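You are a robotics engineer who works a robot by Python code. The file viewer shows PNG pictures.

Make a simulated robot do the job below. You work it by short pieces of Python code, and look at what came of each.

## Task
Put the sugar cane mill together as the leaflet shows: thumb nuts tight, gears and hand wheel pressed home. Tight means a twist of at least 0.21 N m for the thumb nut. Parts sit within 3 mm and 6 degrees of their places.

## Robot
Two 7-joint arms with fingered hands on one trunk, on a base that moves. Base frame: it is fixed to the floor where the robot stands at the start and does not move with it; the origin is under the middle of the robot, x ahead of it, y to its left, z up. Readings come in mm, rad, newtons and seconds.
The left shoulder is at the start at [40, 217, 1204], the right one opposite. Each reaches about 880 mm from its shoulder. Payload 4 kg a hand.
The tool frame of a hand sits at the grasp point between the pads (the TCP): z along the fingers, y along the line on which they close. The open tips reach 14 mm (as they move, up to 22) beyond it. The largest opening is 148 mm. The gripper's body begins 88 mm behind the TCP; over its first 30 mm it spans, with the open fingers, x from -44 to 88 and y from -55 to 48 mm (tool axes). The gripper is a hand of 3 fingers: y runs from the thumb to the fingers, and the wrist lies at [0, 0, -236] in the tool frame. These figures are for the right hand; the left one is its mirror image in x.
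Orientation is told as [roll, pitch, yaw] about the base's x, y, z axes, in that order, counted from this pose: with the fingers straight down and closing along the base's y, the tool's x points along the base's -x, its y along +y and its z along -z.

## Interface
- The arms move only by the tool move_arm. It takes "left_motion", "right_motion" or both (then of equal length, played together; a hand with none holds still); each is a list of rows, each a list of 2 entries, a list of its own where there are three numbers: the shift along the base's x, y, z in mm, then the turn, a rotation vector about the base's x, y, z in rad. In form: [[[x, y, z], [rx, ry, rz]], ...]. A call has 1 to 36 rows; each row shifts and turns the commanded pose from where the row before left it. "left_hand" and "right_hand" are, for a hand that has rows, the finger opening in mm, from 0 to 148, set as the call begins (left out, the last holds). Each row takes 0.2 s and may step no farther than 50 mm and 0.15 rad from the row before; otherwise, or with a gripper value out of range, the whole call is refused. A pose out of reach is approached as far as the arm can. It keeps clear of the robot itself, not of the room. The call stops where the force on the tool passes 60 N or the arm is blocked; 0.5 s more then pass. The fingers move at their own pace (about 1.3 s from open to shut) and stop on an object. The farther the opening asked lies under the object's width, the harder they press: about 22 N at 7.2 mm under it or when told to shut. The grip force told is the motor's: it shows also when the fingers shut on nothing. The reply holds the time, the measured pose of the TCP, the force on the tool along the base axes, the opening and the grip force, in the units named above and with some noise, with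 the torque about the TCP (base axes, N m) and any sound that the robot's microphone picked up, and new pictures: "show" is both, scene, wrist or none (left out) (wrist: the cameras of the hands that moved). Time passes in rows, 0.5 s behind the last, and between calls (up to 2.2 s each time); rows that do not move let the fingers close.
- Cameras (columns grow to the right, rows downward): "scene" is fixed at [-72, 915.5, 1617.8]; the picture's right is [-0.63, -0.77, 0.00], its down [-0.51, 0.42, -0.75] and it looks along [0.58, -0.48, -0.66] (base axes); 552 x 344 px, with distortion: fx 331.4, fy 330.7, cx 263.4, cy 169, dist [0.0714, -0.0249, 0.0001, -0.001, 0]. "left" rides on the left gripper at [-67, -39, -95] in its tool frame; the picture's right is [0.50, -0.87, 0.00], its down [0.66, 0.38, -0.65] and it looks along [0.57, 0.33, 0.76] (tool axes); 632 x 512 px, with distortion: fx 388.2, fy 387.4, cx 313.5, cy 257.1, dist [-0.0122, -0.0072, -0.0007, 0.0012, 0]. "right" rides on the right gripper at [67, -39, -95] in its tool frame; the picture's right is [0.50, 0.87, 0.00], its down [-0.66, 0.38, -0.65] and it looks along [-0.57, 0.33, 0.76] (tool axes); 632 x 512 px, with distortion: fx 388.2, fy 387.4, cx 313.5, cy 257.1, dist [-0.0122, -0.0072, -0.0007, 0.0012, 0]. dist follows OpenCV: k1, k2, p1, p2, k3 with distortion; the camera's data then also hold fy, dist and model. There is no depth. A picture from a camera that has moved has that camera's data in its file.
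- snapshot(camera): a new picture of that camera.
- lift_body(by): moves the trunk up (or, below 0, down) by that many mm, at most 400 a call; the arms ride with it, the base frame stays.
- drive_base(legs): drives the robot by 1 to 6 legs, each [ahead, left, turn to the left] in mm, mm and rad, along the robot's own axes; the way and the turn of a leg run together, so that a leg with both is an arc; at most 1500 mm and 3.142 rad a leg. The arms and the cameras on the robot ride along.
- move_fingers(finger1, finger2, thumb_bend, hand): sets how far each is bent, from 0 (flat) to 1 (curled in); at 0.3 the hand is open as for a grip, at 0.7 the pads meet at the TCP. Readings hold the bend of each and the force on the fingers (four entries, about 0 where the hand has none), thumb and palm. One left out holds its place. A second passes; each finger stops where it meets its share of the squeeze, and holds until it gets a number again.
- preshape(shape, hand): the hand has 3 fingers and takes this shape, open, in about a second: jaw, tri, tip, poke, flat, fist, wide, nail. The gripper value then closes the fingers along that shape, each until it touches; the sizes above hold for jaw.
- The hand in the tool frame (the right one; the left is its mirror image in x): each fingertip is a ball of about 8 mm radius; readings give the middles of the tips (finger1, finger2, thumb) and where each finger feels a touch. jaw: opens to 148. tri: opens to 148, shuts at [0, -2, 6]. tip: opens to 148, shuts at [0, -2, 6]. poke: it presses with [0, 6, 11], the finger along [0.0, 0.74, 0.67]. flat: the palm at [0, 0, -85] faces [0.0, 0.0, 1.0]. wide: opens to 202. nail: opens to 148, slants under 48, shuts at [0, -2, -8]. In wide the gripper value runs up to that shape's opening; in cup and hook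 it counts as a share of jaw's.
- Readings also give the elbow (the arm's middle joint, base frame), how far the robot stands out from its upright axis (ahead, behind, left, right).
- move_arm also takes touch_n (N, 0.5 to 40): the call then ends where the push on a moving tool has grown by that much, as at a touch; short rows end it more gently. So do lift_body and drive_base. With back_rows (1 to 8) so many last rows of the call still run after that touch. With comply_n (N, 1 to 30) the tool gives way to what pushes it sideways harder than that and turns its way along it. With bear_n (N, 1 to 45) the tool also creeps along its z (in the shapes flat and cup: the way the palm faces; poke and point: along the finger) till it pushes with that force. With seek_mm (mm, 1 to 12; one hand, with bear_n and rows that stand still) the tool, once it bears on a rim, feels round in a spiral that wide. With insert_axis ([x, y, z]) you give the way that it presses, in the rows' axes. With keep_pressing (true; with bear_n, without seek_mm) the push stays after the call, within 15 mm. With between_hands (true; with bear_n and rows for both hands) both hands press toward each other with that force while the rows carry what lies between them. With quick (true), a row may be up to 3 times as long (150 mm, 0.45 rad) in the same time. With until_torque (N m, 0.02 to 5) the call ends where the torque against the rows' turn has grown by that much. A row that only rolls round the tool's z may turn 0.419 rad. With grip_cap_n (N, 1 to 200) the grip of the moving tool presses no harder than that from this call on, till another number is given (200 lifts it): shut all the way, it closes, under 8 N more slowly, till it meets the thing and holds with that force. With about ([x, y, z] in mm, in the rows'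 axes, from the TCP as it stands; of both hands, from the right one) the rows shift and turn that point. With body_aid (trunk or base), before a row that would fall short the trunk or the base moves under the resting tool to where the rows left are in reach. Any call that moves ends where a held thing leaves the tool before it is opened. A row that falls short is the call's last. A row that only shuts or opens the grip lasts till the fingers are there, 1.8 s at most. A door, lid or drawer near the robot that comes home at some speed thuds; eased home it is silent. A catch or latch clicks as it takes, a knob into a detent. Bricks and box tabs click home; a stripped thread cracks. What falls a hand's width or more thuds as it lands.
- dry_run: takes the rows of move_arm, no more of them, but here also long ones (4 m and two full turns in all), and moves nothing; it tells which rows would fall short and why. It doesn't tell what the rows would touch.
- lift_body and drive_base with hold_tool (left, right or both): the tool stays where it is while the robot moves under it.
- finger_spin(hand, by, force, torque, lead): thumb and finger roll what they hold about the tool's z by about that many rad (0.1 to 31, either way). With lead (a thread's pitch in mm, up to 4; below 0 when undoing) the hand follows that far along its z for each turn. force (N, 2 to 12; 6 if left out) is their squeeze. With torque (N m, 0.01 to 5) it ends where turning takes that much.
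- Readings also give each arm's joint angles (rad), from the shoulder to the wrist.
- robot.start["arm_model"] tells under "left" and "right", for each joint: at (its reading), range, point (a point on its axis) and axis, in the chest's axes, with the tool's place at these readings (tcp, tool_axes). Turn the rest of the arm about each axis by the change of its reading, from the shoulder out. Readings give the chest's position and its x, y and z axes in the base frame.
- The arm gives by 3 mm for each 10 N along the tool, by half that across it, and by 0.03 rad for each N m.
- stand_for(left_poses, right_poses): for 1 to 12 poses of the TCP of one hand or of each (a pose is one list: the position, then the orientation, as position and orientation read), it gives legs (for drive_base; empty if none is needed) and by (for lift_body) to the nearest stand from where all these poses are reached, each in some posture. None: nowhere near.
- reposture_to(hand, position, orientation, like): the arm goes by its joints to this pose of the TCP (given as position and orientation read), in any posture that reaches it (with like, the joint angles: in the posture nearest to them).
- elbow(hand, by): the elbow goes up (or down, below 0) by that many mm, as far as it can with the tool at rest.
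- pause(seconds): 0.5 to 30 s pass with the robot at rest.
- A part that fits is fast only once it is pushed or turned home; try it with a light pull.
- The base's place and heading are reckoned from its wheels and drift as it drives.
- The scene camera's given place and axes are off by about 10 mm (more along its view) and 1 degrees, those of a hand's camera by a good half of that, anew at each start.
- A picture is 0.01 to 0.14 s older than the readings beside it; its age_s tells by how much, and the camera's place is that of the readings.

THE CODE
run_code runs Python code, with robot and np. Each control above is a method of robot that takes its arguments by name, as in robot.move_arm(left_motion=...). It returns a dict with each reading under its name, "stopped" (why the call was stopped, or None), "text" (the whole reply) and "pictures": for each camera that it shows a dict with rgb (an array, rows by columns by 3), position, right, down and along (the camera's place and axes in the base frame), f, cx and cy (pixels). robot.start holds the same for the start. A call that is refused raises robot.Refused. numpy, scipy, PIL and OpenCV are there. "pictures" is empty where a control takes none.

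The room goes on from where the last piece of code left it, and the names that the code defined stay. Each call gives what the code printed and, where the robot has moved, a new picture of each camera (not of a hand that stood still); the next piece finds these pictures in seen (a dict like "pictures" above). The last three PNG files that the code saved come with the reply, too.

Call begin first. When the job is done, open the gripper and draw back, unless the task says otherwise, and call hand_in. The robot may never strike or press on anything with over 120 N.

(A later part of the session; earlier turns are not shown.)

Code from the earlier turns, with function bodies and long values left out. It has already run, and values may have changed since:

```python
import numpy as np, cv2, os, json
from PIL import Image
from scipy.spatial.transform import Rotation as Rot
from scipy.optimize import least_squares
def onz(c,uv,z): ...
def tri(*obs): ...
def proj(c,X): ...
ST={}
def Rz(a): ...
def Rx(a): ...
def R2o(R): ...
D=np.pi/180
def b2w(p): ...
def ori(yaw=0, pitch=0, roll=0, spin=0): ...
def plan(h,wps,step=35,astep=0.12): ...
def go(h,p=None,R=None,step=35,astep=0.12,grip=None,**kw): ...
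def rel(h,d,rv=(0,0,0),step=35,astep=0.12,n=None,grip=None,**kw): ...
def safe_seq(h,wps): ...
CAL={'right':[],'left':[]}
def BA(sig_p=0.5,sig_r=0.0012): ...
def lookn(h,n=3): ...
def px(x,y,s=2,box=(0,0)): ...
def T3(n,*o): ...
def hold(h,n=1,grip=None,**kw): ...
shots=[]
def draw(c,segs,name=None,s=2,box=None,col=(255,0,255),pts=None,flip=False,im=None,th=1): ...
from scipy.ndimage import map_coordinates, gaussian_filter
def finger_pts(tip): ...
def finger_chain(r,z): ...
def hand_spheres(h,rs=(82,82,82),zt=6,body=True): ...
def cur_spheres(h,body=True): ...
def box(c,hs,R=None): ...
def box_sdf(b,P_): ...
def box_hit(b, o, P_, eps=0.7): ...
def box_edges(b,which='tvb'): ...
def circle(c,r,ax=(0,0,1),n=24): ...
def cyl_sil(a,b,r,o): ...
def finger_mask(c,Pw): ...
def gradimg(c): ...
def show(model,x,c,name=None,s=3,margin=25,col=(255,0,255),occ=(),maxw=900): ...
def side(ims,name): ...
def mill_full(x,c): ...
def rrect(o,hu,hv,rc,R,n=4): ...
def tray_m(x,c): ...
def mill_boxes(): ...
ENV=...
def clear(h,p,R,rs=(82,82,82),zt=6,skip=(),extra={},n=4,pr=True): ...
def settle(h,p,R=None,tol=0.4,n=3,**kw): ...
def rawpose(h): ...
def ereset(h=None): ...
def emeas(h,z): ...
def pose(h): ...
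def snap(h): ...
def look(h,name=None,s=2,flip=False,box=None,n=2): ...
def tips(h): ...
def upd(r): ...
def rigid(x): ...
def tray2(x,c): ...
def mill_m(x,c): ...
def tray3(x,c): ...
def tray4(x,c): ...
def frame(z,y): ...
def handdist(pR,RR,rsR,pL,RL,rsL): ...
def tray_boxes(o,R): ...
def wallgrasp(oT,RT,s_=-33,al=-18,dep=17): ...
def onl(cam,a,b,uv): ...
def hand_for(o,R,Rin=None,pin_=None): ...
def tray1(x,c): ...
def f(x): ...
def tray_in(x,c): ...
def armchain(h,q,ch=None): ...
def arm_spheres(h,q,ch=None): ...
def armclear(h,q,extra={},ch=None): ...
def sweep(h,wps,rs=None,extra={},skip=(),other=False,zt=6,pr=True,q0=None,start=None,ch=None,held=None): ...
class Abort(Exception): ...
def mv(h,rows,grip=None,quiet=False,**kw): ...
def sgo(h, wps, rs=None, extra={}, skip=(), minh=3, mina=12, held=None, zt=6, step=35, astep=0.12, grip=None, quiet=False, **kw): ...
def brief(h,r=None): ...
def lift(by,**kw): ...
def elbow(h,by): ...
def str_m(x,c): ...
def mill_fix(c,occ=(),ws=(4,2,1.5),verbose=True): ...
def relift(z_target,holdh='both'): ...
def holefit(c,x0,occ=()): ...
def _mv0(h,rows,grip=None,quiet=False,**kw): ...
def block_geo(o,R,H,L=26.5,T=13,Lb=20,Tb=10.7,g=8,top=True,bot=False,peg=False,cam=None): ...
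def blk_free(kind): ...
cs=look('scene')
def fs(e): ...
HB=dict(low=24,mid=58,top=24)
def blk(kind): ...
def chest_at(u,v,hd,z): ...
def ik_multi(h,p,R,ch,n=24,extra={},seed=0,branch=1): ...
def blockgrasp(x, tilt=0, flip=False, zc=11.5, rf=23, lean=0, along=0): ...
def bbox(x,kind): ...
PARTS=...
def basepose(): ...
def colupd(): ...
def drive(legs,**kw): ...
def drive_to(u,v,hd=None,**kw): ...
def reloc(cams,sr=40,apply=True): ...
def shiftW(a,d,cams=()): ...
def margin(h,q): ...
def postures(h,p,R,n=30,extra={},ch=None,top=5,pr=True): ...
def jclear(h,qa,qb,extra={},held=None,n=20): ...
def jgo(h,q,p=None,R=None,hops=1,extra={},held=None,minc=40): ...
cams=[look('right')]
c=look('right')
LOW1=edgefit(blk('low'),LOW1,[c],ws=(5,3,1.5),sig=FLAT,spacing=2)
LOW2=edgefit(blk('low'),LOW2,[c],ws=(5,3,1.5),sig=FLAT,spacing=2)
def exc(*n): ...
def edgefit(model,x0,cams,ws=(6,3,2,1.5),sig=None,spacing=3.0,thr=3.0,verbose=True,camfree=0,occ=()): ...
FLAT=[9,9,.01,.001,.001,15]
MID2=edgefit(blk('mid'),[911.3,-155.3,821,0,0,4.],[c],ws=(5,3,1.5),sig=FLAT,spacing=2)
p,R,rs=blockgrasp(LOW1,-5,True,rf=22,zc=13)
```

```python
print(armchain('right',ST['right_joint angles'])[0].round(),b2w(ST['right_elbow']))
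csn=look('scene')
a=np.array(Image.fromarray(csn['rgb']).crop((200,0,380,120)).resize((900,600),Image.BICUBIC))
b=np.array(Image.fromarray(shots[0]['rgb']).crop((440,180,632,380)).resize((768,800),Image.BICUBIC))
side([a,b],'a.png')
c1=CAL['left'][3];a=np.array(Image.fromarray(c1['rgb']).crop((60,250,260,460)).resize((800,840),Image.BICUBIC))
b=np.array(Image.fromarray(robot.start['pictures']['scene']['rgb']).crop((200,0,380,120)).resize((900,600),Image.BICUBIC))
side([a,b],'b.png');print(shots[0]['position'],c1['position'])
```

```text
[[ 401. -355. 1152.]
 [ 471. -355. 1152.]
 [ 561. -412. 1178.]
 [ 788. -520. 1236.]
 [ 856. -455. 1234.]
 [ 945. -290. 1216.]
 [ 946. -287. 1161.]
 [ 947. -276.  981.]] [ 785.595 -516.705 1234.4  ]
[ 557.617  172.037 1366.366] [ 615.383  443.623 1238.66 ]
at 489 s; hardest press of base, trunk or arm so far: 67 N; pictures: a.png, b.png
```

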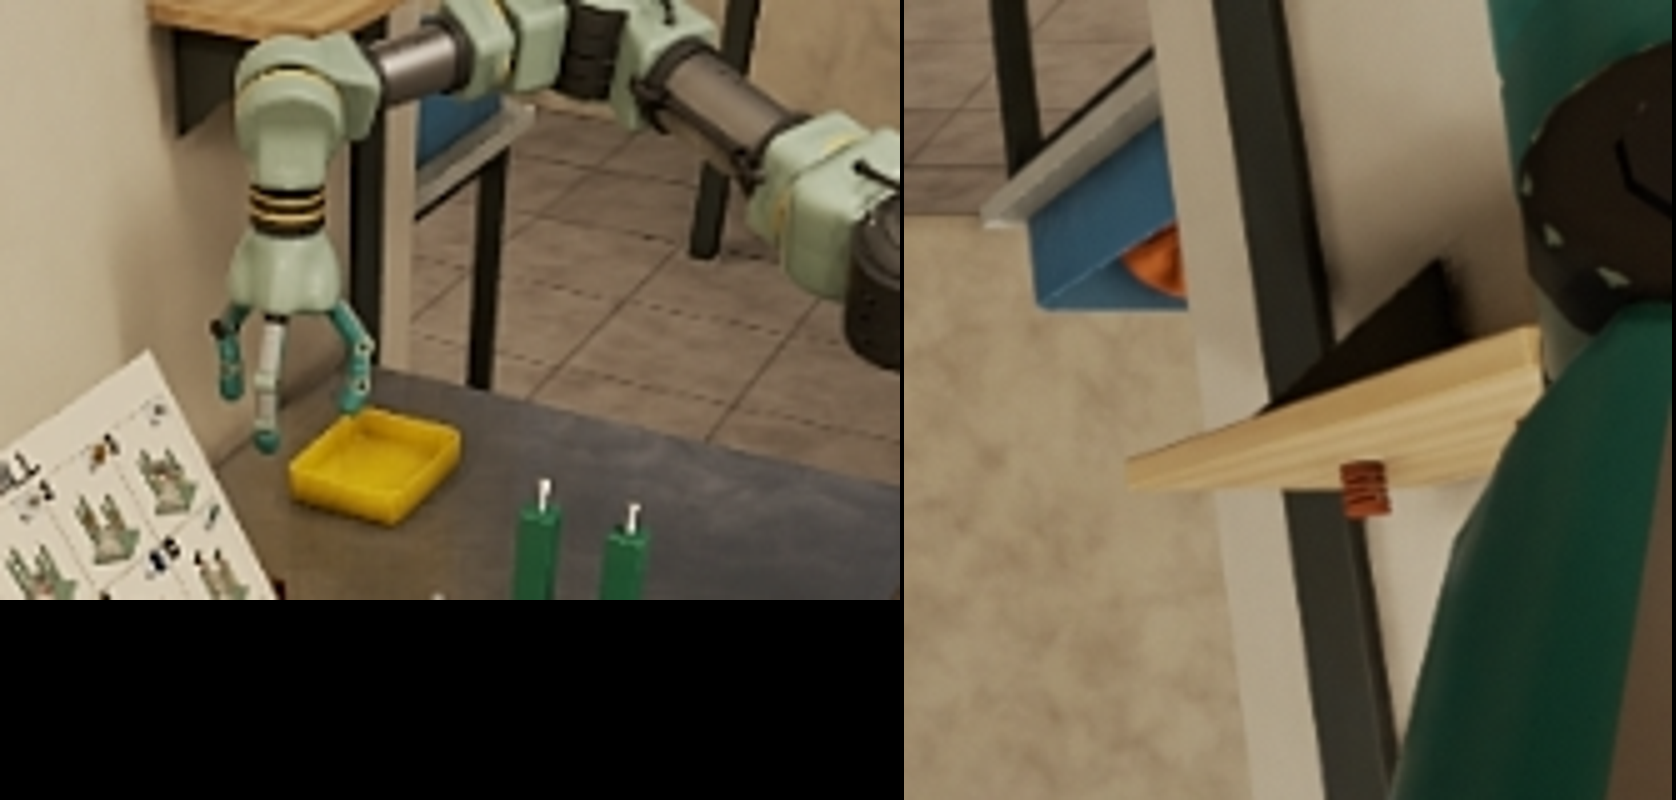

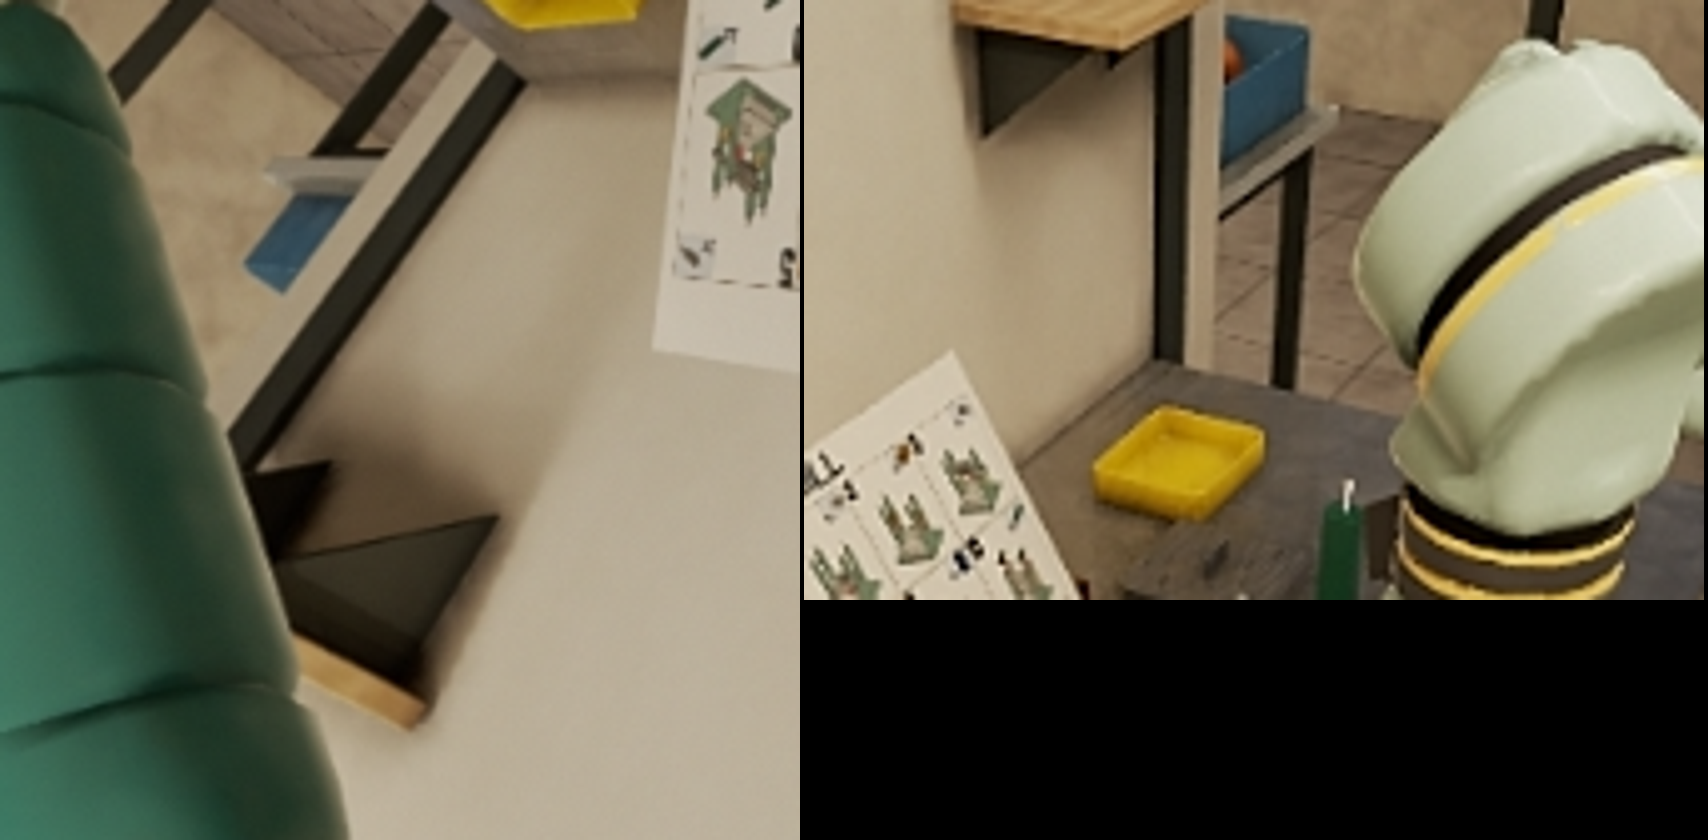

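```python
SC=dict(cs)
sa=lambda x,y:px(x-804,y,5,(200,0));sb=lambda x,y:px(x-904,y,4,(440,180));s1=lambda x,y:px(x,y,4,(60,250))
print('bracket bottom',tri((SC,sa(985,137)),(shots[0],sb(1440,262)),(c1,s1(497,517))))
print('bracket2 bottom',tri((SC,sa(1110,70)),(c1,s1(331,461))))
print('wall corner bottom',tri((SC,sa(955,22)),(shots[0],sb(1538,325)),(c1,s1(432,705))))
print('front corner bottom',tri((SC,sa(1120,50)),(shots[0],sb(1127,458))))
print('front corner top',tri((SC,sa(1120,30)),(shots[0],sb(1130,487))))
zs=tri((SC,sa(1120,30)),(shots[0],sb(1130,487)))[0][2]
print('red',onz(shots[0],sb(1364,463),zs),'far edge',onz(shots[0],sb(1300,490),zs))
```

```text
bracket bottom (array([1194.916, -591.621, 1107.46 ]), array([54.976, 79.07 , 34.084]))
bracket2 bottom (array([1110.774, -608.554, 1139.623]), array([0.204, 0.204]))
wall corner bottom (array([1157.596, -485.758, 1212.457]), array([37.663, 74.962, 44.703]))
front corner bottom (array([ 646.027,  107.682, 1373.51 ]), array([55.605, 55.605]))
front corner top (array([ 670.741,   59.809, 1368.01 ]), array([56.845, 56.845]))
red [ 550.776  182.742 1368.01 ] far edge [ 550.439  184.123 1368.01 ]
at 489 s; hardest press of base, trunk or arm so far: 67 N; pictures: none, as the robot has not moved
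```

```python
print('bracket1 bottom',tri((SC,sa(985,137)),(c1,s1(497,517))))
print('bracket2 bottom',tri((SC,sa(1110,70)),(c1,s1(331,461)),(shots[0],sb(1440,262))))
pw,e=tri((SC,sa(955,22)),(c1,s1(432,705)));print('near wall corner bottom',pw,e)
print('near front corner',onz(SC,sa(1120,50),pw[2]),'top?',onz(SC,sa(1120,30),pw[2]+18))
print('far front corner',onz(shots[0],sb(1127,458),pw[2]),onz(shots[0],sb(1538,325),pw[2]))
print('red',onz(shots[0],sb(1364,463),pw[2]+18))
```

```text
bracket1 bottom (array([1115.003, -393.204, 1139.257]), array([0.453, 0.453]))
bracket2 bottom (array([1108.12 , -602.057, 1141.09 ]), array([0.894, 1.087, 1.265]))
near wall corner bottom [1116.083 -355.697 1238.777] [1.828 1.828]
near front corner [ 961.701 -357.819 1238.777] top? [ 954.946 -345.579 1256.777]
far front corner [ 948.482 -637.651 1238.777] [ 957.47  -345.422 1238.777]
red [1013.472 -541.379 1256.777]
at 489 s; hardest press of base, trunk or arm so far: 67 N; pictures: none, as the robot has not moved
```

```python
ENV['shelf']=box([1033,-497,1255],[84,153,20]);ENV['brk1']=box([1090,-393,1190],[25,6,52]);ENV['brk1b']=box([1030,-393,1222],[50,6,18]);ENV['brk2']=box([1060,-602,1195],[55,6,55])
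ENV['wall']=box([1212,0,1200],[100,2000,1000])
print(armclear('right',ST['right_joint angles']))
r=_mv0('right',plan('right',[([915,-262,965],None)],10));print(armclear('right',ST['right_joint angles']))
p,R,rs=blockgrasp(LOW1,-5,True,rf=22,zc=13)
wps=[([930,-240,915],R),(p+[0,-5,55],R),(p,R)]
sweep('right',wps,(40,)*3,exc('low1'));print(sweep.q)
```

```text
(-18.4, 'shelf', 18)
r t=490 p=[ 918.2 -262.1  964.8] o=[ 0.2 -3.3 77.2] F=[ 0.3  1.  -0.1] T=[-0.05 -0.04  0.03] gap=100.1 gf=0.1 ff=[0.  0.  0.1 0.1] q=[ 1.18  2.19 -1.33  1.8  -1.85  1.65  0.91]
   ['the right forearm leant on something, up to 10 N']
(8.6, 'shelf', 18)
  hand (28.4, 'shelf', 'wrist', 0.0) arm (10.9, 'shelf', 18)  
  hand (11.8, 'mid2', 'f2', 0.67) arm (17.2, 'shelf', 9)  
  hand (1.5, 'table', 'f1', 1.0) arm (17.7, 'shelf', 9)  
[ 1.197  1.786 -1.609  1.275 -1.685  1.362  0.322]
at 490 s; hardest press of base, trunk or arm so far: 67 N; pictures: scene, right
```

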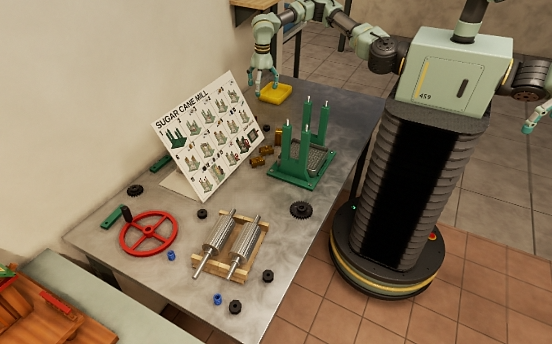

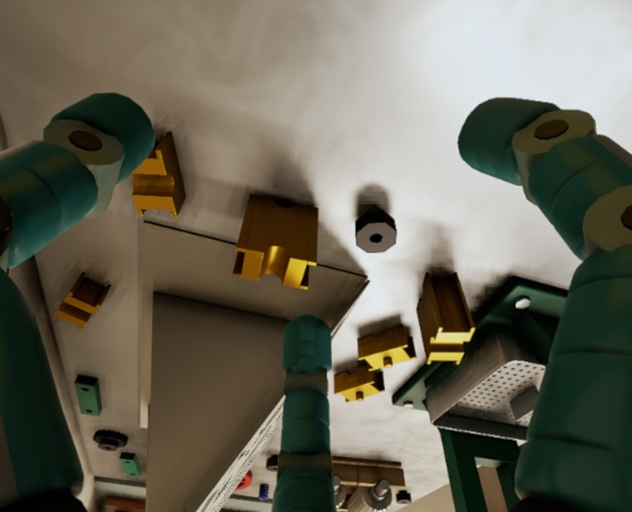

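```python
go('right',[890,-260,945],R,step=10)
print(armclear('right',ST['right_joint angles']))
relift(1070,'right');colupd();print(armclear('right',ST['right_joint angles']),b2w(ST['right_elbow']))
elbow('right',-60);print(armclear('right',ST['right_joint angles']))
wps=[([950,-240,920],R),(p+[0,-5,55],R),(p,R)]
sweep('right',wps,(40,)*3,exc('low1'));print(sweep.q)
```

```text
r t=491 p=[ 890.2 -260.2  944.6] o=[  0.2  -5.3 106.6] F=[0.1 0.5 0.2] T=[-0.    0.02 -0.03] gap=100.1 gf=0.0 ff=[0. 0. 0. 0.] q=[ 1.21  2.21 -1.4   1.88 -1.81  1.56  0.48]
(30.1, 'shelf', 18)
chest [ 255. -390. 1071.] [-239.0, 267.0] None
(33.7, 'shelf', 22) [ 770.759 -532.15  1179.4  ]
r t=495 p=[ 890.9 -260.7  943.6] o=[  0.3  -5.3 106.6] F=[-0.1  0.5 -0.6] T=[-0.02  0.03  0.  ] gap=100.1 gf=0.0 ff=[0. 0. 0. 0.] q=[ 1.39  2.17 -1.18  1.83 -2.06  2.09  0.27]
  elbow [ 787. -529. 1119.]
(33.0, 'shelf', 22)
  hand (43.4, 'shelf', 'wrist', 0.0) arm (36.6, 'shelf', 22)  
  hand (15.3, 'mid2', 'f2', 0.71) arm (37.4, 'leaf', 22)  
  hand (1.5, 'table', 'f1', 1.0) arm (20.7, 'leaf', 22)  
[ 1.401  1.828 -1.47   1.31  -1.996  1.759  0.216]
at 495 s; hardest press of base, trunk or arm so far: 67 N; pictures: scene, right, left
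```

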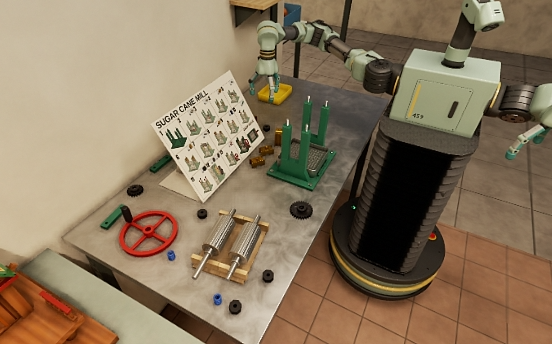

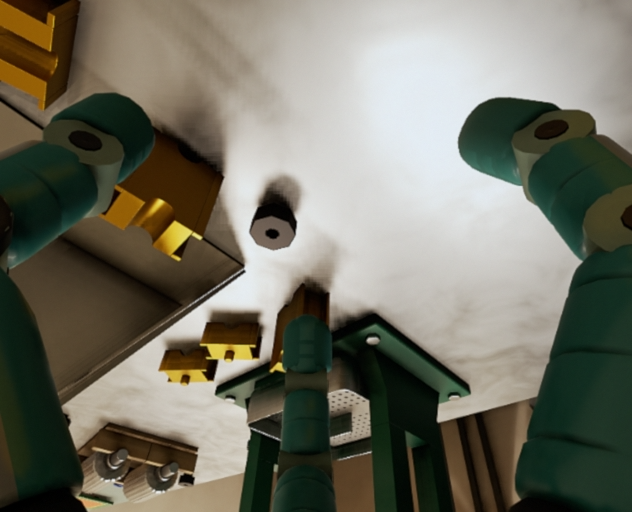

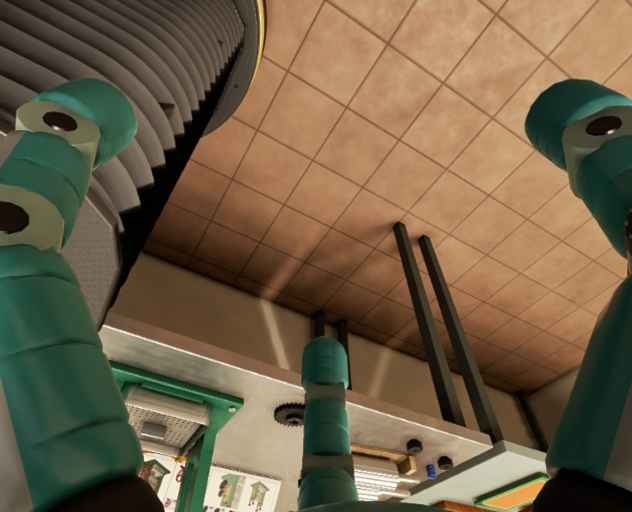

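```python
sgo('right',[([950,-240,925],R),(p+[0,-3,45],R)],rs=(42,)*3,extra=exc('low1'),grip=66,step=20)
c=look('right');LOW1=edgefit(blk('low'),LOW1,[c],ws=(8,4,2),sig=FLAT,spacing=1.5);show(blk('low'),LOW1,c,'a.png',s=4)
```

```text
r t=498 p=[ 993.8 -176.2  884.7] o=[ -0.1  -4.8 106.6] F=[-0.2 -0.8 -0.2] T=[-0.03  0.01  0.02] gap=65.8 gf=0.1 ff=[0.1 0.  0.  0.1] q=[ 1.31  1.84 -1.26  1.3  -2.08  1.93  0.12]
  arm clear (34.3, 'leaf', 22)
fit [1003.32 -170.73  820.97    0.      0.    -74.53] n/med px [(230, 0.3)]
at 498 s; hardest press of base, trunk or arm so far: 67 N; pictures: scene, right, a.png
```

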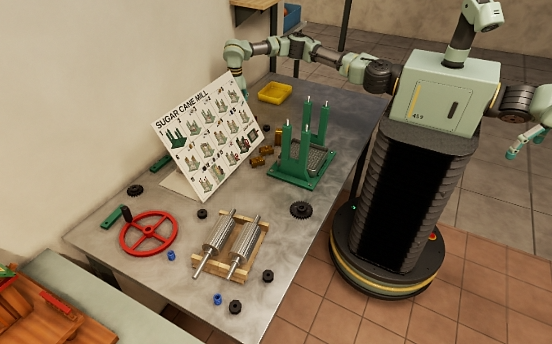

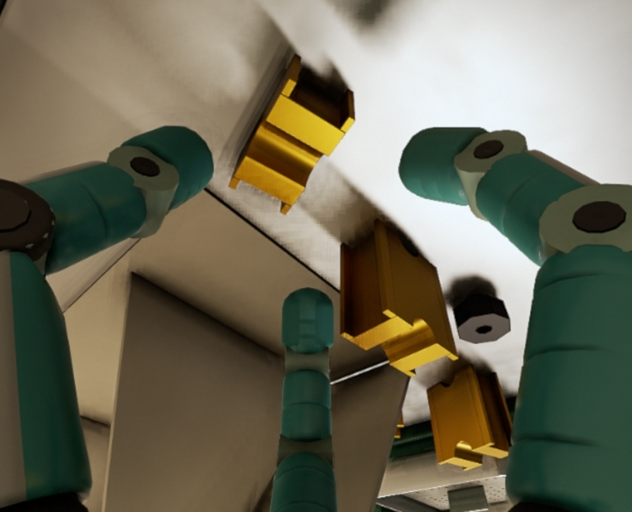

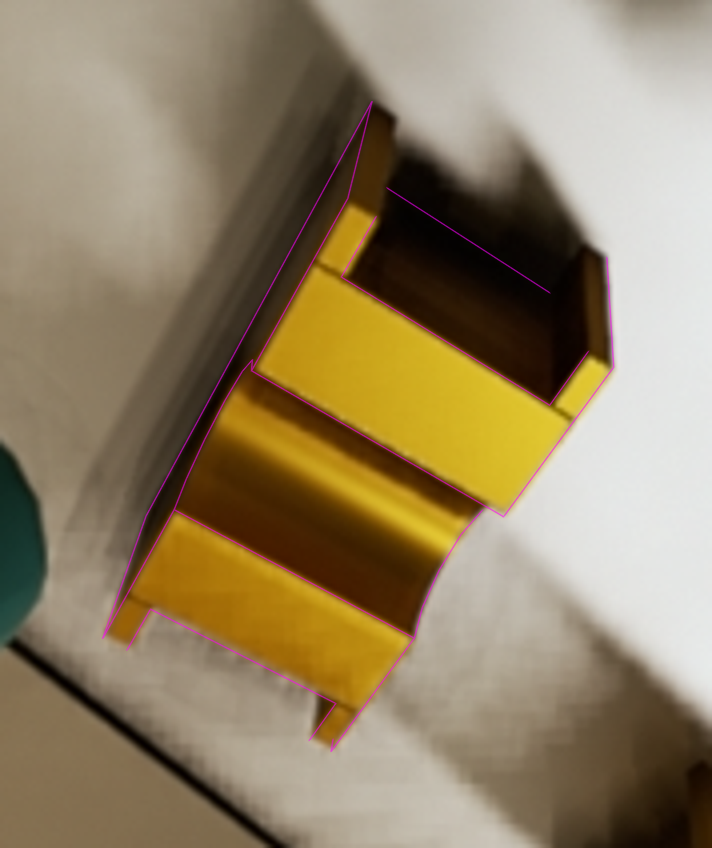

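```python
p,R,rs=blockgrasp(LOW1,-5,True,rf=22,zc=13.5)
sgo('right',[(p+[0,0,25],R),(p,R)],extra=exc('low1'),minh=0,step=6,touch_n=4,grip=60,rs=(38,)*3)
hold('right',1,0,quiet=True,grip_cap_n=200);hold('right',4);tips('right')
rel('right',[0,0,15],step=4);hold('right',4);tips('right')
def inhand(h,kind,x0,sig=(3,3,3,5,5,5),ws=(6,3,1.5),name='a.png',occ=()):
    c=look(h);x=edgefit(blk(kind),x0,[c],ws=ws,sig=sig,spacing=1.2,occ=occ);p,R=c['tcp'];o,Rb=rigid(x)
    if name: show(blk(kind),x,c,name,s=3,maxw=600)
    return R.T@Rb,R.T@(o-p),c,x
def pred(h,Rin,pin):
    p,R=pose(h);return np.r_[p+R@pin,Rot.from_matrix(R@Rin).as_euler('xyz')/D]
Rin,pin_,c,x=inhand('right','low',LOW1+[0,0,15,0,0,0])
```

```text
r t=501 p=[ 993.5 -173.8  840.9] o=[  0.2  -5.  105. ] F=[0.3 0.4 0.4] T=[ 0.    0.   -0.02] gap=59.8 gf=0.1 ff=[0.  0.  0.  0.1] q=[ 1.36  1.84 -1.44  1.3  -1.97  1.75  0.23]
  arm clear (25.2, 'leaf', 22)
r t=504 p=[ 993.4 -173.5  841.2] o=[  0.2  -5.  105. ] F=[-0.   0.5  0.4] T=[-0.04 -0.02  0.01] gap=31.6 gf=22.6 ff=[ 0.1  0.  20.8  0.1] q=[ 1.36  1.84 -1.44  1.3  -1.97  1.74  0.23]
  tips r [ 9.5 10.  28.5] z [1.9 1.  5. ] bend [0.71, 0.71, 0.58] {'right_touch': [None, None, [-0.2, -24.6, 5.3]]}
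r t=505 p=[ 993.6 -173.5  855.9] o=[  0.3  -5.  105. ] F=[ 0.6  0.5 -2.1] T=[ 0.02  0.03 -0.01] gap=31.6 gf=21.8 ff=[ 0.   0.  20.9  0. ] q=[ 1.34  1.84 -1.38  1.3  -2.    1.8   0.2 ]
r t=506 p=[ 993.5 -173.3  855.6] o=[  0.3  -5.  105. ] F=[-0.6 -0.6 -1.8] T=[-0.01  0.03  0.04] gap=31.6 gf=22.0 ff=[ 0.   0.1 20.8  0. ] q=[ 1.34  1.84 -1.38  1.3  -2.    1.8   0.21]
  tips r [ 9.5 10.  28.5] z [1.9 1.  5. ] bend [0.71, 0.71, 0.58] {'right_touch': [None, None, [-0.5, -24.6, 5.4]]}
fit [1002.35 -169.22  835.81   -1.5    -1.26  -76.3 ] n/med px [(198, 0.25)]
at 506 s; hardest press of base, trunk or arm so far: 67 N; pictures: scene, right, a.png
```

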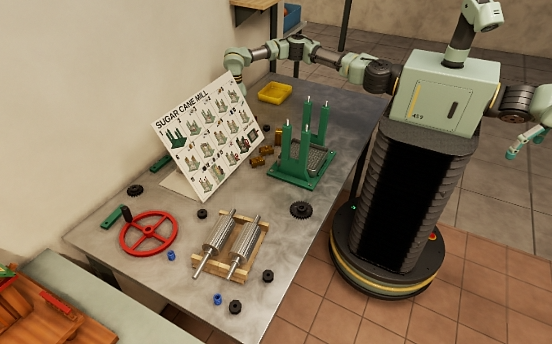

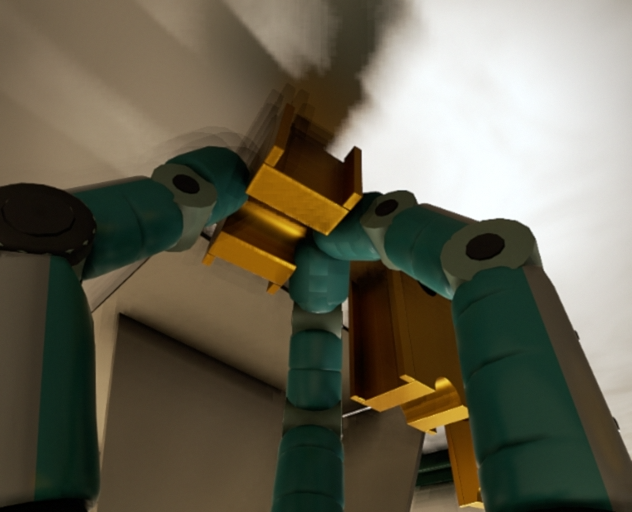

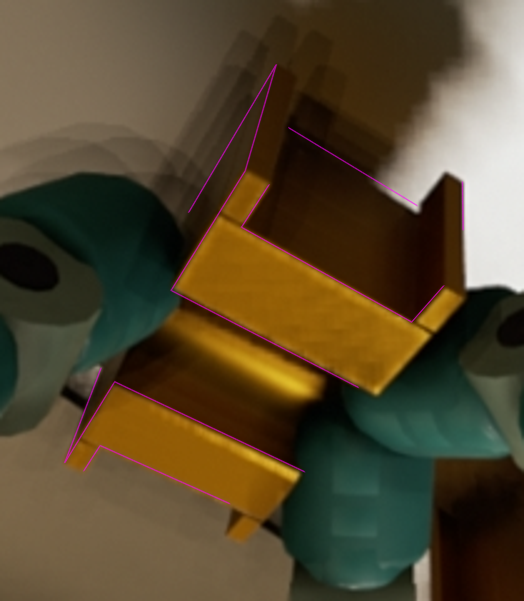

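```python
def heldblock(Rin,pin,kind):
    return np.array([[*(pin+Rin@[a,b,z]),2] for a in(-24,0,24) for b in(-11.4,11.4) for z in np.linspace(2,HB[kind]-2,3)])
def setdown(h,o,Rb,Rin,pin,held,extra,open_to=60,up=50,step=25):
    pf,Rf=hand_for(np.array(o,float),Rb,Rin,pin)
    sgo(h,[(pf+[0,0,25],Rf),(pf+[0,0,5],Rf)],held=held,extra=extra,minh=0,step=step,quiet=True)
    r=rel(h,[0,0,-12],step=1.5,touch_n=4,quiet=True);x=pred(h,Rin,pin)
    hold(h,1,open_to,quiet=True);hold(h,2,quiet=True);rel(h,[0,0,up],step=12,quiet=True);return x
held=heldblock(Rin,pin_,'low');p,R=pose('right')
sgo('right',[(p+[0,-20,45],None),([950,-265,900],None)],held=held,extra=exc('low1'),step=20,minh=0);tips('right')
x=setdown('right',[790,-290,821],Rz(-75*D),Rin,pin_,held,exc('low1'));print(x)
c=look('right');LOW1=edgefit(blk('low'),[x[0],x[1],821,0,0,x[5]],[c],ws=(8,4,2),sig=FLAT,spacing=1.5);PARTS['low1']=bbox(LOW1,'low')
```

```text
r t=509 p=[ 949.7 -265.   899.9] o=[  0.2  -5.1 105.1] F=[ 0.6 -0.3 -1.6] T=[-0.05  0.03  0.  ] gap=31.5 gf=22.0 ff=[ 0.   0.  20.9  0. ] q=[ 1.4   2.12 -1.32  1.62 -2.05  1.96  0.18]
  arm clear (51.7, 'brk1b', 17)
  tips r [ 9.5 10.  28.5] z [1.9 1.  5. ] bend [0.71, 0.71, 0.58] {'right_touch': [None, None, [-0.7, -23.7, 4.7]]}
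r t=514 p=[ 780.8 -294.9  839.8] o=[ -1.3  -6.8 106.5] F=[-0.1 -0.2 -3. ] T=[ 0.02 -0.03  0.03] gap=31.4 gf=22.1 ff=[ 0.1  0.1 21.   0. ] q=[ 1.64  2.39 -1.54  2.36 -2.13  1.88  0.65]
  STOPPED: stopped in row 7 (right hand): the force on the tool changed by as much as was asked; the commanded pose now l
[ 789.822 -289.917  820.539    0.081    0.547  -75.018]
fit [ 788.81 -289.78  821.      0.      0.    -75.27] n/med px [(227, 0.33)]
at 518 s; hardest press of base, trunk or arm so far: 67 N; pictures: scene, right
```

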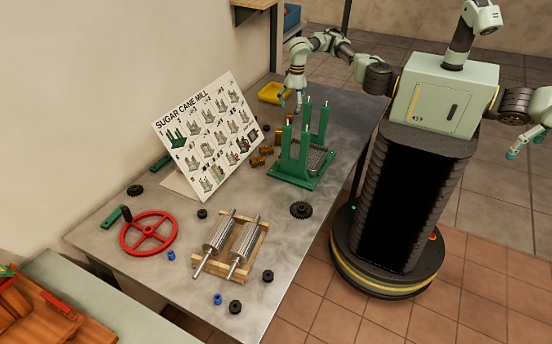

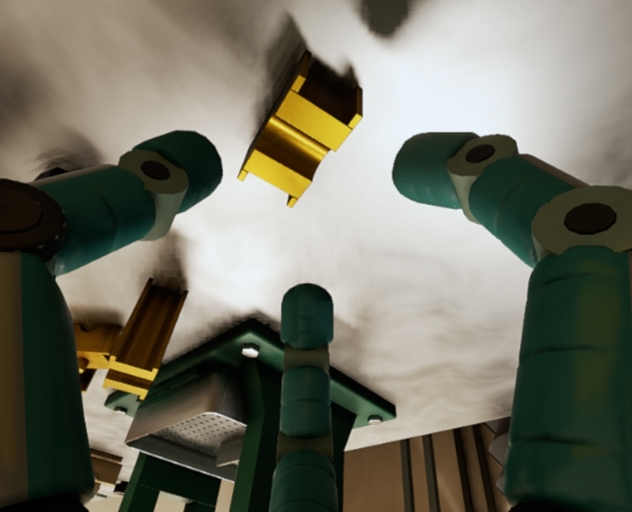

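```python
def blockgrasp(x,tilt=0,flip=False,zc=11.5,rf=23,lean=0,along=0):
    o,Rb=rigid(x);y=Rb[:,1]*(-1 if flip else 1);z=-Rb[:,2]*np.cos(tilt*D)+Rb[:,0]*np.sin(tilt*D);Rg=frame(z,y)@Rx(lean*D)
    yc=rf/2-8-13.4
    return o+Rb@[along,0,zc]-Rg[:,1]*yc-Rg[:,2]*6,Rg,(rf,rf,-yc+21.4)
for fl,ln,rf in[(True,0,16),(True,8,16),(True,-8,16),(False,10,22),(False,-10,22)]:
    p,R,rs=blockgrasp(MID2,0,fl,rf=rf,zc=40,lean=ln);print(fl,ln,p.round(),(R2o(R)/D).round(),R[:,2],rs)
    wps=[([850,-280,950],ori(130 if fl else 50)),(p+[0,-60,50],R),(p+[0,0,34],R),(p,R)]
    sweep('right',wps,(41,)*3,exc('mid2'));print(sweep.q,safe_seq('right',wps))
```

```text
True 0 [ 914. -170.  867.] [   0.    0. -176.] [ 0.  0. -1.] (16, 16, 34.8)
  hand (30.9, 'low1', 'f1', 0.0) arm (65.8, 'shelf', 22)  
  hand (44.4, 'leaf', 'th', 1.0) arm (53.2, 'shelf', 15)  
  hand (-2.3, 'leaf', 'th', 1.0) arm (30.5, 'leaf', 22)  
  hand (-2.3, 'leaf', 'th', 0.0) arm (15.5, 'leaf', 22)  
[ 1.036  1.917 -1.141  1.679 -1.962  1.781 -0.837] every row is in reach
True 8 [ 914. -170.  865.] [  -8.    0. -176.] [-0.01   0.139 -0.99 ] (16, 16, 34.8)
  hand (30.9, 'low1', 'f1', 0.0) arm (65.8, 'shelf', 22)  
  hand (51.5, 'leaf', 'th', 1.0) arm (54.9, 'shelf', 17)  
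  hand (1.5, 'leaf', 'th', 1.0) arm (50.1, 'leaf', 22)  
  hand (1.5, 'leaf', 'th', 0.0) arm (39.2, 'leaf', 22)  
[ 1.236  1.979 -1.297  1.725 -1.905  1.658 -0.821] every row is in reach
True -8 [ 914. -169.  869.] [   8.    0. -176.] [ 0.01  -0.139 -0.99 ] (16, 16, 34.8)
  hand (30.9, 'low1', 'f1', 0.0) arm (65.8, 'shelf', 22)  
  hand (38.5, 'leaf', 'th', 1.0) arm (47.0, 'shelf', 9)  
  hand (-8.6, 'leaf', 'th', 1.0) arm (17.4, 'leaf', 22)  
  hand (-10.8, 'leaf', 'palm', 0.67) arm (-0.8, 'leaf', 22)  
[ 0.806  1.858 -0.946  1.622 -2.038  1.924 -0.879] every row is in reach
False 10 [ 912. -145.  865.] [-10.   0.   4.] [ 0.013 -0.173 -0.985] (22, 22, 31.799999999999997)
  hand (30.9, 'low1', 'f1', 0.0) arm (65.8, 'shelf', 22)  
  hand (25.2, 'leaf', 'palm', 1.0) arm (36.7, 'leaf', 22)  
  hand (-11.8, 'leaf', 'palm', 0.83) arm (13.3, 'leaf', 22)  
  hand (-11.8, 'leaf', 'palm', 0.33) arm (-4.7, 'leaf', 22)  
[ 1.277  1.708 -1.222  1.56  -2.389  2.262  2.103] every row is in reach
False -10 [ 912. -147.  869.] [10.  0.  4.] [-0.013  0.173 -0.985] (22, 22, 31.799999999999997)
  hand (30.9, 'low1', 'f1', 0.0) arm (65.8, 'shelf', 22)  
  hand (61.1, 'leaf', 'f1', 1.0) arm (58.8, 'shelf', 22)  
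  hand (0.7, 'leaf', 'f1', 1.0) arm (40.5, 'leaf', 22)  
  hand (-0.2, 'leaf', 'f1', 0.33) arm (27.9, 'leaf', 22)  
[ 1.819  1.91  -1.588  1.705 -2.238  1.998  2.2  ] every row is in reach
at 518 s; hardest press of base, trunk or arm so far: 67 N; pictures: scene
```

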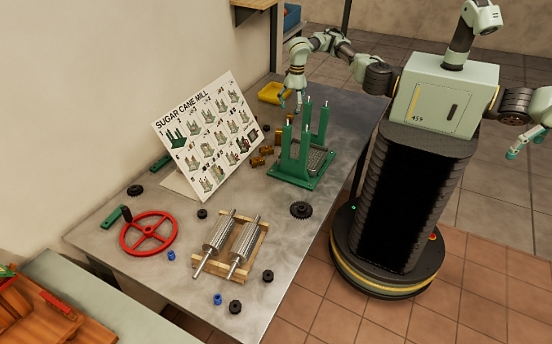

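```python
for tl,ln in[(-15,5),(-20,5)]:
    p,R,rs=blockgrasp(MID2,tl,True,rf=16,zc=39,lean=ln,along=2);print(tl,ln,p.round(),(R2o(R)/D).round(),R[:,2],rs)
    wps=[([850,-280,950],ori(130)),(p+[10,-60,45],R),(p+[10,0,34],R),(p,R)]
    sweep('right',wps,(42,)*3,exc('mid2'));print(sweep.q,safe_seq('right',wps))
    sweep('right',wps[2:],(42,)*3,{'m':PARTS['mid2']},skip=tuple(ENV),start=wps[1])
```

```text
-15 5 [ 917. -170.  865.] [  -5.  -15. -176.] [-0.264  0.068 -0.962] (16, 16, 34.8)
  hand (31.3, 'low1', 'f1', 0.0) arm (65.8, 'shelf', 22)  
  hand (51.8, 'shelf', 'wrist', 0.42) arm (40.4, 'shelf', 17)  
  hand (19.0, 'leaf', 'palm', 1.0) arm (22.0, 'leaf', 22)  
  hand (16.0, 'leaf', 'wrist', 1.0) arm (8.9, 'leaf', 22)  
[ 1.088  1.869 -1.215  1.401 -1.748  1.875 -1.126] every row is in reach
  hand (11.2, 'm', 'th', 0.83) arm (22.0, 'leaf', 22)  
  hand (6.3, 'm', 'th', 0.67) arm (8.9, 'leaf', 22)  
-20 5 [ 918. -170.  865.] [  -5.  -20. -176.] [-0.346  0.062 -0.936] (16, 16, 34.8)
  hand (31.3, 'low1', 'f1', 0.0) arm (65.8, 'shelf', 22)  
  hand (47.7, 'wall', 'wrist', 1.0) arm (38.7, 'shelf', 18)  
  hand (22.3, 'leaf', 'palm', 1.0) arm (24.6, 'leaf', 22)  
  hand (15.2, 'table', 'f1', 1.0) arm (11.9, 'leaf', 22)  
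[ 1.039  1.833 -1.195  1.291 -1.709  1.954 -1.234] every row is in reach
  hand (11.2, 'm', 'th', 0.83) arm (24.6, 'leaf', 22)  
  hand (6.3, 'm', 'th', 0.67) arm (11.9, 'leaf', 22)
at 518 s; hardest press of base, trunk or arm so far: 67 N; pictures: scene
```

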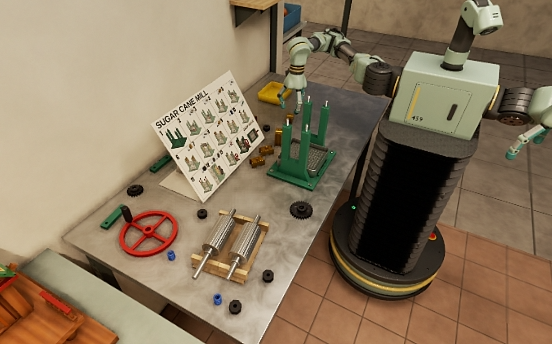

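```python
p,R,rs=blockgrasp(MID2,-15,True,rf=16,zc=39,lean=10,along=2)
sgo('right',[([850,-280,950],ori(130)),(p+[10,-60,48],R),(p+[10,-2,38],R)],rs=(42,)*3,extra=PARTS,grip=66,step=20)
c=look('right');MID2=edgefit(blk('mid'),MID2,[c],ws=(8,4,2),sig=FLAT,spacing=1.5);show(blk('mid'),MID2,c,'a.png',s=3,maxw=600)
p,R,rs=blockgrasp(MID2,-15,True,rf=16,zc=39,lean=10,along=2)
sgo('right',[(p,R)],extra=exc('mid2'),step=6,touch_n=4)
hold('right',1,0,quiet=True);hold('right',4);tips('right')
rel('right',[0,-2,10],step=3);hold('right',3);tips('right')
Rin,pin_,c,x=inhand('right','mid',MID2+[0,-2,10,0,0,0],sig=(4,4,4,10,10,10),ws=(12,6,3,1.5),name='b.png')
```

```text
r t=526 p=[ 926.8 -172.3  901.7] o=[  -9.8  -15.  -175.9] F=[-0.6 -0.3 -0.1] T=[-0.   -0.01 -0.01] gap=65.6 gf=0.1 ff=[0. 0. 0. 0.] q=[ 1.09  1.92 -1.13  1.36 -1.73  1.93 -1.2 ]
  arm clear (46.5, 'leaf', 22)
fit [ 910.7  -157.03  821.      0.      0.      3.95] n/med px [(208, 0.38)]
r t=528 p=[ 914.7 -171.   863.5] o=[ -10.3  -15.3 -176.3] F=[0.6 0.2 1.2] T=[ 0.01  0.03 -0.02] gap=65.6 gf=0.1 ff=[0.  0.  0.1 0.1] q=[ 1.16  1.93 -1.3   1.44 -1.64  1.77 -1.1 ]
  arm clear (35.4, 'leaf', 22)
r t=532 p=[ 914.8 -171.1  863.4] o=[ -10.   -15.3 -176.3] F=[-0.  -0.1 -0.3] T=[-0.11  0.01 -0.02] gap=27.4 gf=21.8 ff=[ 0.   0.  19.5  0.1] q=[ 1.16  1.93 -1.3   1.44 -1.65  1.77 -1.1 ]
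  tips r [ 7.9  7.1 34.6] z [4.9 4.6 4.7] bend [0.71, 0.71, 0.56] {'right_touch': [None, None, [0.8, -28.6, 5.3]]}
r t=533 p=[ 914.8 -173.   873.4] o=[ -10.   -15.3 -176.3] F=[ 0.3 -0.2 -5.6] T=[-0.11  0.02 -0.01] gap=26.8 gf=21.9 ff=[ 0.   0.  18.8  0. ] q=[ 1.14  1.94 -1.26  1.44 -1.66  1.8  -1.11]
r t=534 p=[ 914.9 -172.9  873.4] o=[ -10.5  -15.1 -176.3] F=[ 0.2  0.  -4.8] T=[-0.06 -0.04 -0.02] gap=26.8 gf=22.1 ff=[ 0.   0.  18.9  0. ] q=[ 1.15  1.94 -1.26  1.44 -1.65  1.79 -1.11]
  tips r [ 7.9  7.1 33. ] z [4.9 4.6 4.8] bend [0.71, 0.71, 0.56] {'right_touch': [None, None, [-0.6, -27.5, 5.1]]}
fit [ 911.14 -155.08  830.91    4.46   -0.52    2.47] n/med px [(269, 0.35)]
at 534 s; hardest press of base, trunk or arm so far: 67 N; pictures: scene, right, a.png, b.png
```

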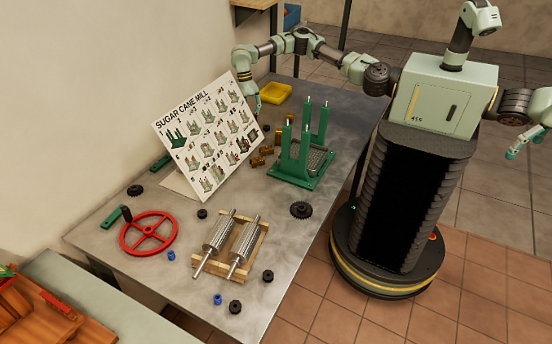

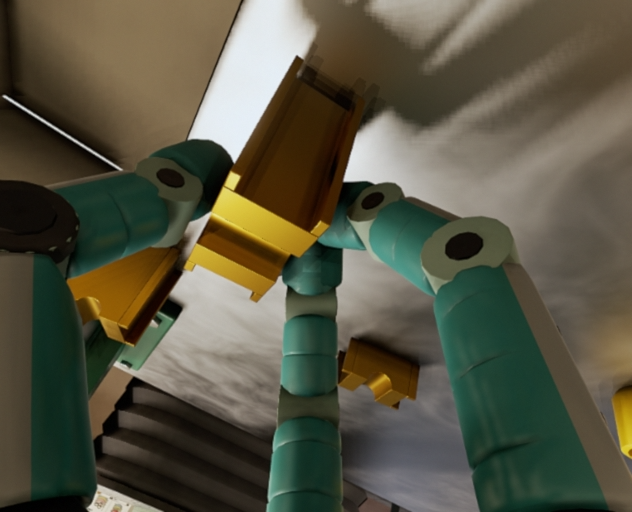

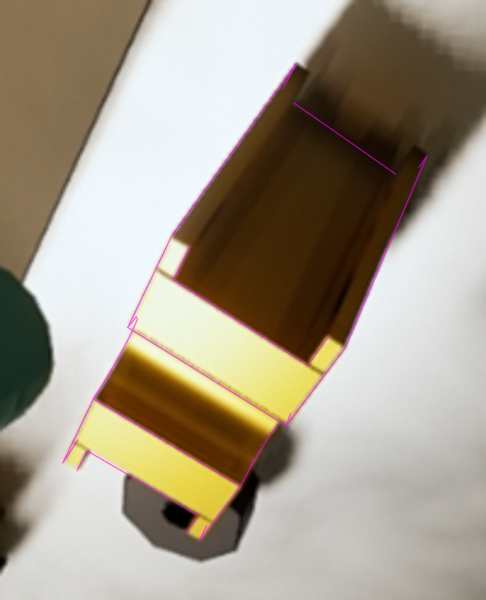

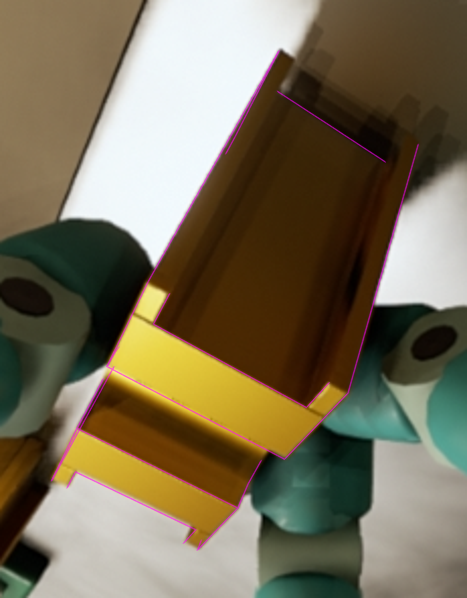

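```python
held=heldblock(Rin,pin_,'mid');p,R=pose('right')
sgo('right',[(p+[5,-60,10],None),([880,-330,905],None)],held=held,extra=exc('mid2'),step=20,minh=0);tips('right')
Rin,pin_,c,x=inhand('right','mid',pred('right',Rin,pin_),name=None)
x=setdown('right',[800,-400,821],Rz(-20*D),Rin,pin_,held,exc('mid2'),open_to=66,up=45);print(x)
c=look('right');MID2=edgefit(blk('mid'),[x[0],x[1],821,0,0,x[5]],[c],ws=(8,4,2),sig=FLAT,spacing=1.5);PARTS['mid2']=bbox(MID2,'mid')
```

```text
r t=538 p=[ 880.1 -330.   904.8] o=[ -10.3  -15.  -176.3] F=[ 0.  -0.4 -4.6] T=[-0.11 -0.03  0.05] gap=26.8 gf=21.9 ff=[ 0.   0.  18.9  0. ] q=[ 1.18  2.35 -1.4   1.7  -1.55  1.77 -1.29]
  arm clear (24.4, 'brk1b', 22)
  tips r [ 7.9  7.1 33. ] z [4.9 4.6 4.8] bend [0.71, 0.71, 0.56] {'right_touch': [None, None, [-0.4, -27.4, 4.5]]}
fit [ 877.04 -311.62  862.05    4.85   -0.94    2.31] n/med px [(283, 0.46)]
r t=545 p=[ 798.1 -415.2  865.3] o=[ -5.2 -16.  159.9] F=[-0.5 -0.5 -4.4] T=[-0.07  0.01  0.02] gap=27.0 gf=21.7 ff=[ 0.   0.  19.8  0. ] q=[-0.21  2.37 -1.96  2.04  0.44  1.06 -2.46]
  STOPPED: stopped in row 6 (right hand): the force on the tool changed by as much as was asked; the commanded pose now l
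[ 800.037 -400.414  821.461   -0.128   -0.04   -20.081]
fit [ 799.82 -400.06  821.      0.      0.    -20.49] n/med px [(257, 0.26)]
at 549 s; hardest press of base, trunk or arm so far: 67 N; pictures: scene, right
```

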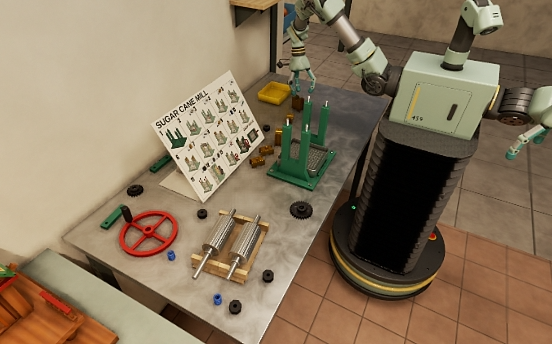

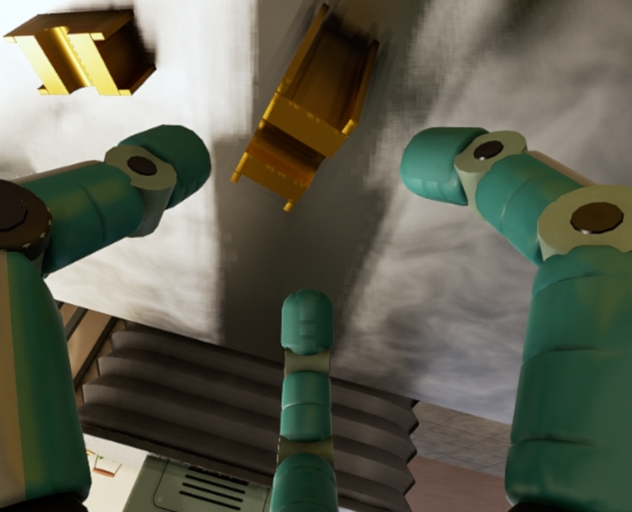

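```python
brief('right');print(armchain('right',ST['right_joint angles'])[0].round().tolist(),armclear('right',ST['right_joint angles']))
for tl in(42,50):
  for al in(-10,):
    p,R,rs=blockgrasp(LOW2,tl,True,rf=10,zc=16,along=al);print(tl,p.round(),(R2o(R)/D).round(),R[:,2],rs)
    clear('right',p,R,(14,14,46),extra=exc('low2'),n=6);clear('right',p,R,(14,14,46),extra={'m':PARTS['low2']},skip=tuple(ENV))
    postures('right',p,R,extra=exc('low2'),top=3)
```

```text
r t=549 p=[ 798.4 -415.3  910.2] o=[ -5.2 -16.  159.9] F=[-0.3 -0.1  0.3] T=[-0.   -0.04 -0.01] gap=66.9 gf=0.0 ff=[0.  0.  0.1 0. ] q=[-0.22  2.47 -1.99  2.01  0.32  1.18 -2.43]
[[404.0, -354.0, 1066.0], [474.0, -354.0, 1066.0], [543.0, -336.0, 1149.0], [724.0, -309.0, 1330.0], [783.0, -360.0, 1277.0], [854.0, -462.0, 1135.0], [842.0, -452.0, 1082.0], [801.0, -419.0, 910.0]] (75.7, 'shelf', 22)
42 [1075.  -25.  841.] [   0.   42. -114.] [ 0.275  0.61  -0.743] (10, 10, 37.8)
[(-1.7, 'table', 'f2'), (6.2, 'wall', 'f1'), (14.7, 'stand', 'th'), (16.0, 'prop2', 'th'), (29.4, 'leaf', 'wrist'), (29.7, 'prop', 'th')]
[(1.5, 'm', 'f2')]
(np.float64(2.44), (22.4, 'leaf', 22), 0.72, [1.72, 1.74, -1.85, 1.18, -1.63, 0.83, -1.99], [839.0, -387.0, 1052.0])
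(np.float64(2.44), (22.3, 'leaf', 22), 0.67, [1.79, 1.74, -1.9, 1.18, -1.66, 0.85, -1.99], [839.0, -386.0, 1048.0])
(np.float64(2.44), (22.3, 'leaf', 22), 0.69, [1.77, 1.74, -1.88, 1.18, -1.65, 0.85, -1.99], [839.0, -386.0, 1049.0])
50 [1074.  -25.  841.] [   0.   50. -114.] [ 0.314  0.699 -0.643] (10, 10, 37.8)
[(-5.1, 'table', 'f2'), (9.6, 'wall', 'f1'), (13.6, 'stand', 'th'), (13.9, 'prop2', 'th'), (26.6, 'prop', 'th'), (46.7, 'leaf', 'wrist')]
[(1.5, 'm', 'f2')]
(np.float64(2.66), (39.6, 'leaf', 22), 0.62, [1.79, 1.81, -1.95, 1.27, -1.56, 0.62, -1.94], [835.0, -411.0, 1041.0])
(np.float64(2.65), (39.6, 'leaf', 22), 0.62, [1.78, 1.81, -1.95, 1.27, -1.56, 0.61, -1.94], [835.0, -411.0, 1042.0])
(np.float64(2.62), (39.5, 'leaf', 22), 0.75, [1.56, 1.79, -1.82, 1.27, -1.44, 0.54, -1.95], [837.0, -407.0, 1058.0])
at 549 s; hardest press of base, trunk or arm so far: 67 N; pictures: none, as the robot has not moved
```

```python
p,R,rs=blockgrasp(LOW2,44,True,rf=7,zc=17,along=-12)
ps_=np.array([950,-215,950.])
out=postures('right',ps_,R,n=40,extra=PARTS,pr=False)
out=[o for o in out if 1.1<o[3][0]<2.0 and o[3][4]<-0.8];print(out[:3])
qs=out[0][3]
sgo('right',[([830,-330,975],None)],extra=PARTS)
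print(jclear('right',np.array(ST['right_joint angles']),qs,PARTS))
```

```text
[(np.float64(2.46), (68.9, 'brk1b', 22), 0.21, [1.76, 2.36, -1.38, 1.97, -1.97, 1.36, -1.94], [751.0, -590.0, 1025.0]), (np.float64(2.46), (68.8, 'brk1b', 22), 0.23, [1.93, 2.34, -1.39, 1.97, -2.11, 1.55, -2.02], [756.0, -575.0, 988.0]), (np.float64(2.46), (68.8, 'brk1b', 22), 0.22, [1.84, 2.35, -1.38, 1.97, -2.03, 1.45, -1.98], [754.0, -584.0, 1007.0])]
r t=550 p=[ 814.3 -372.6  942.6] o=[ -5.1 -15.9 159.9] F=[1.1 0.2 0.4] T=[ 0.01 -0.    0.  ] gap=66.9 gf=0.1 ff=[0. 0. 0. 0.] q=[-0.31  2.55 -1.89  1.96  0.27  1.31 -2.35]
Traceback (most recent call last):
  File "code108", line 7, in <module>
    sgo('right',[([830,-330,975],None)],extra=PARTS)
    ~~~^^^^^^^^^^^^^^^^^^^^^^^^^^^^^^^^^^^^^^^^^^^^^
  File "code70", line 58, in sgo
    if b<mina: brief(h);raise Abort('arm clearance %s'%b)
                        ^^^^^^^^^^^^^^^^^^^^^^^^^^^^^^^^^
Abort: arm clearance 11.9
at 550 s; hardest press of base, trunk or arm so far: 67 N; pictures: scene, right
```

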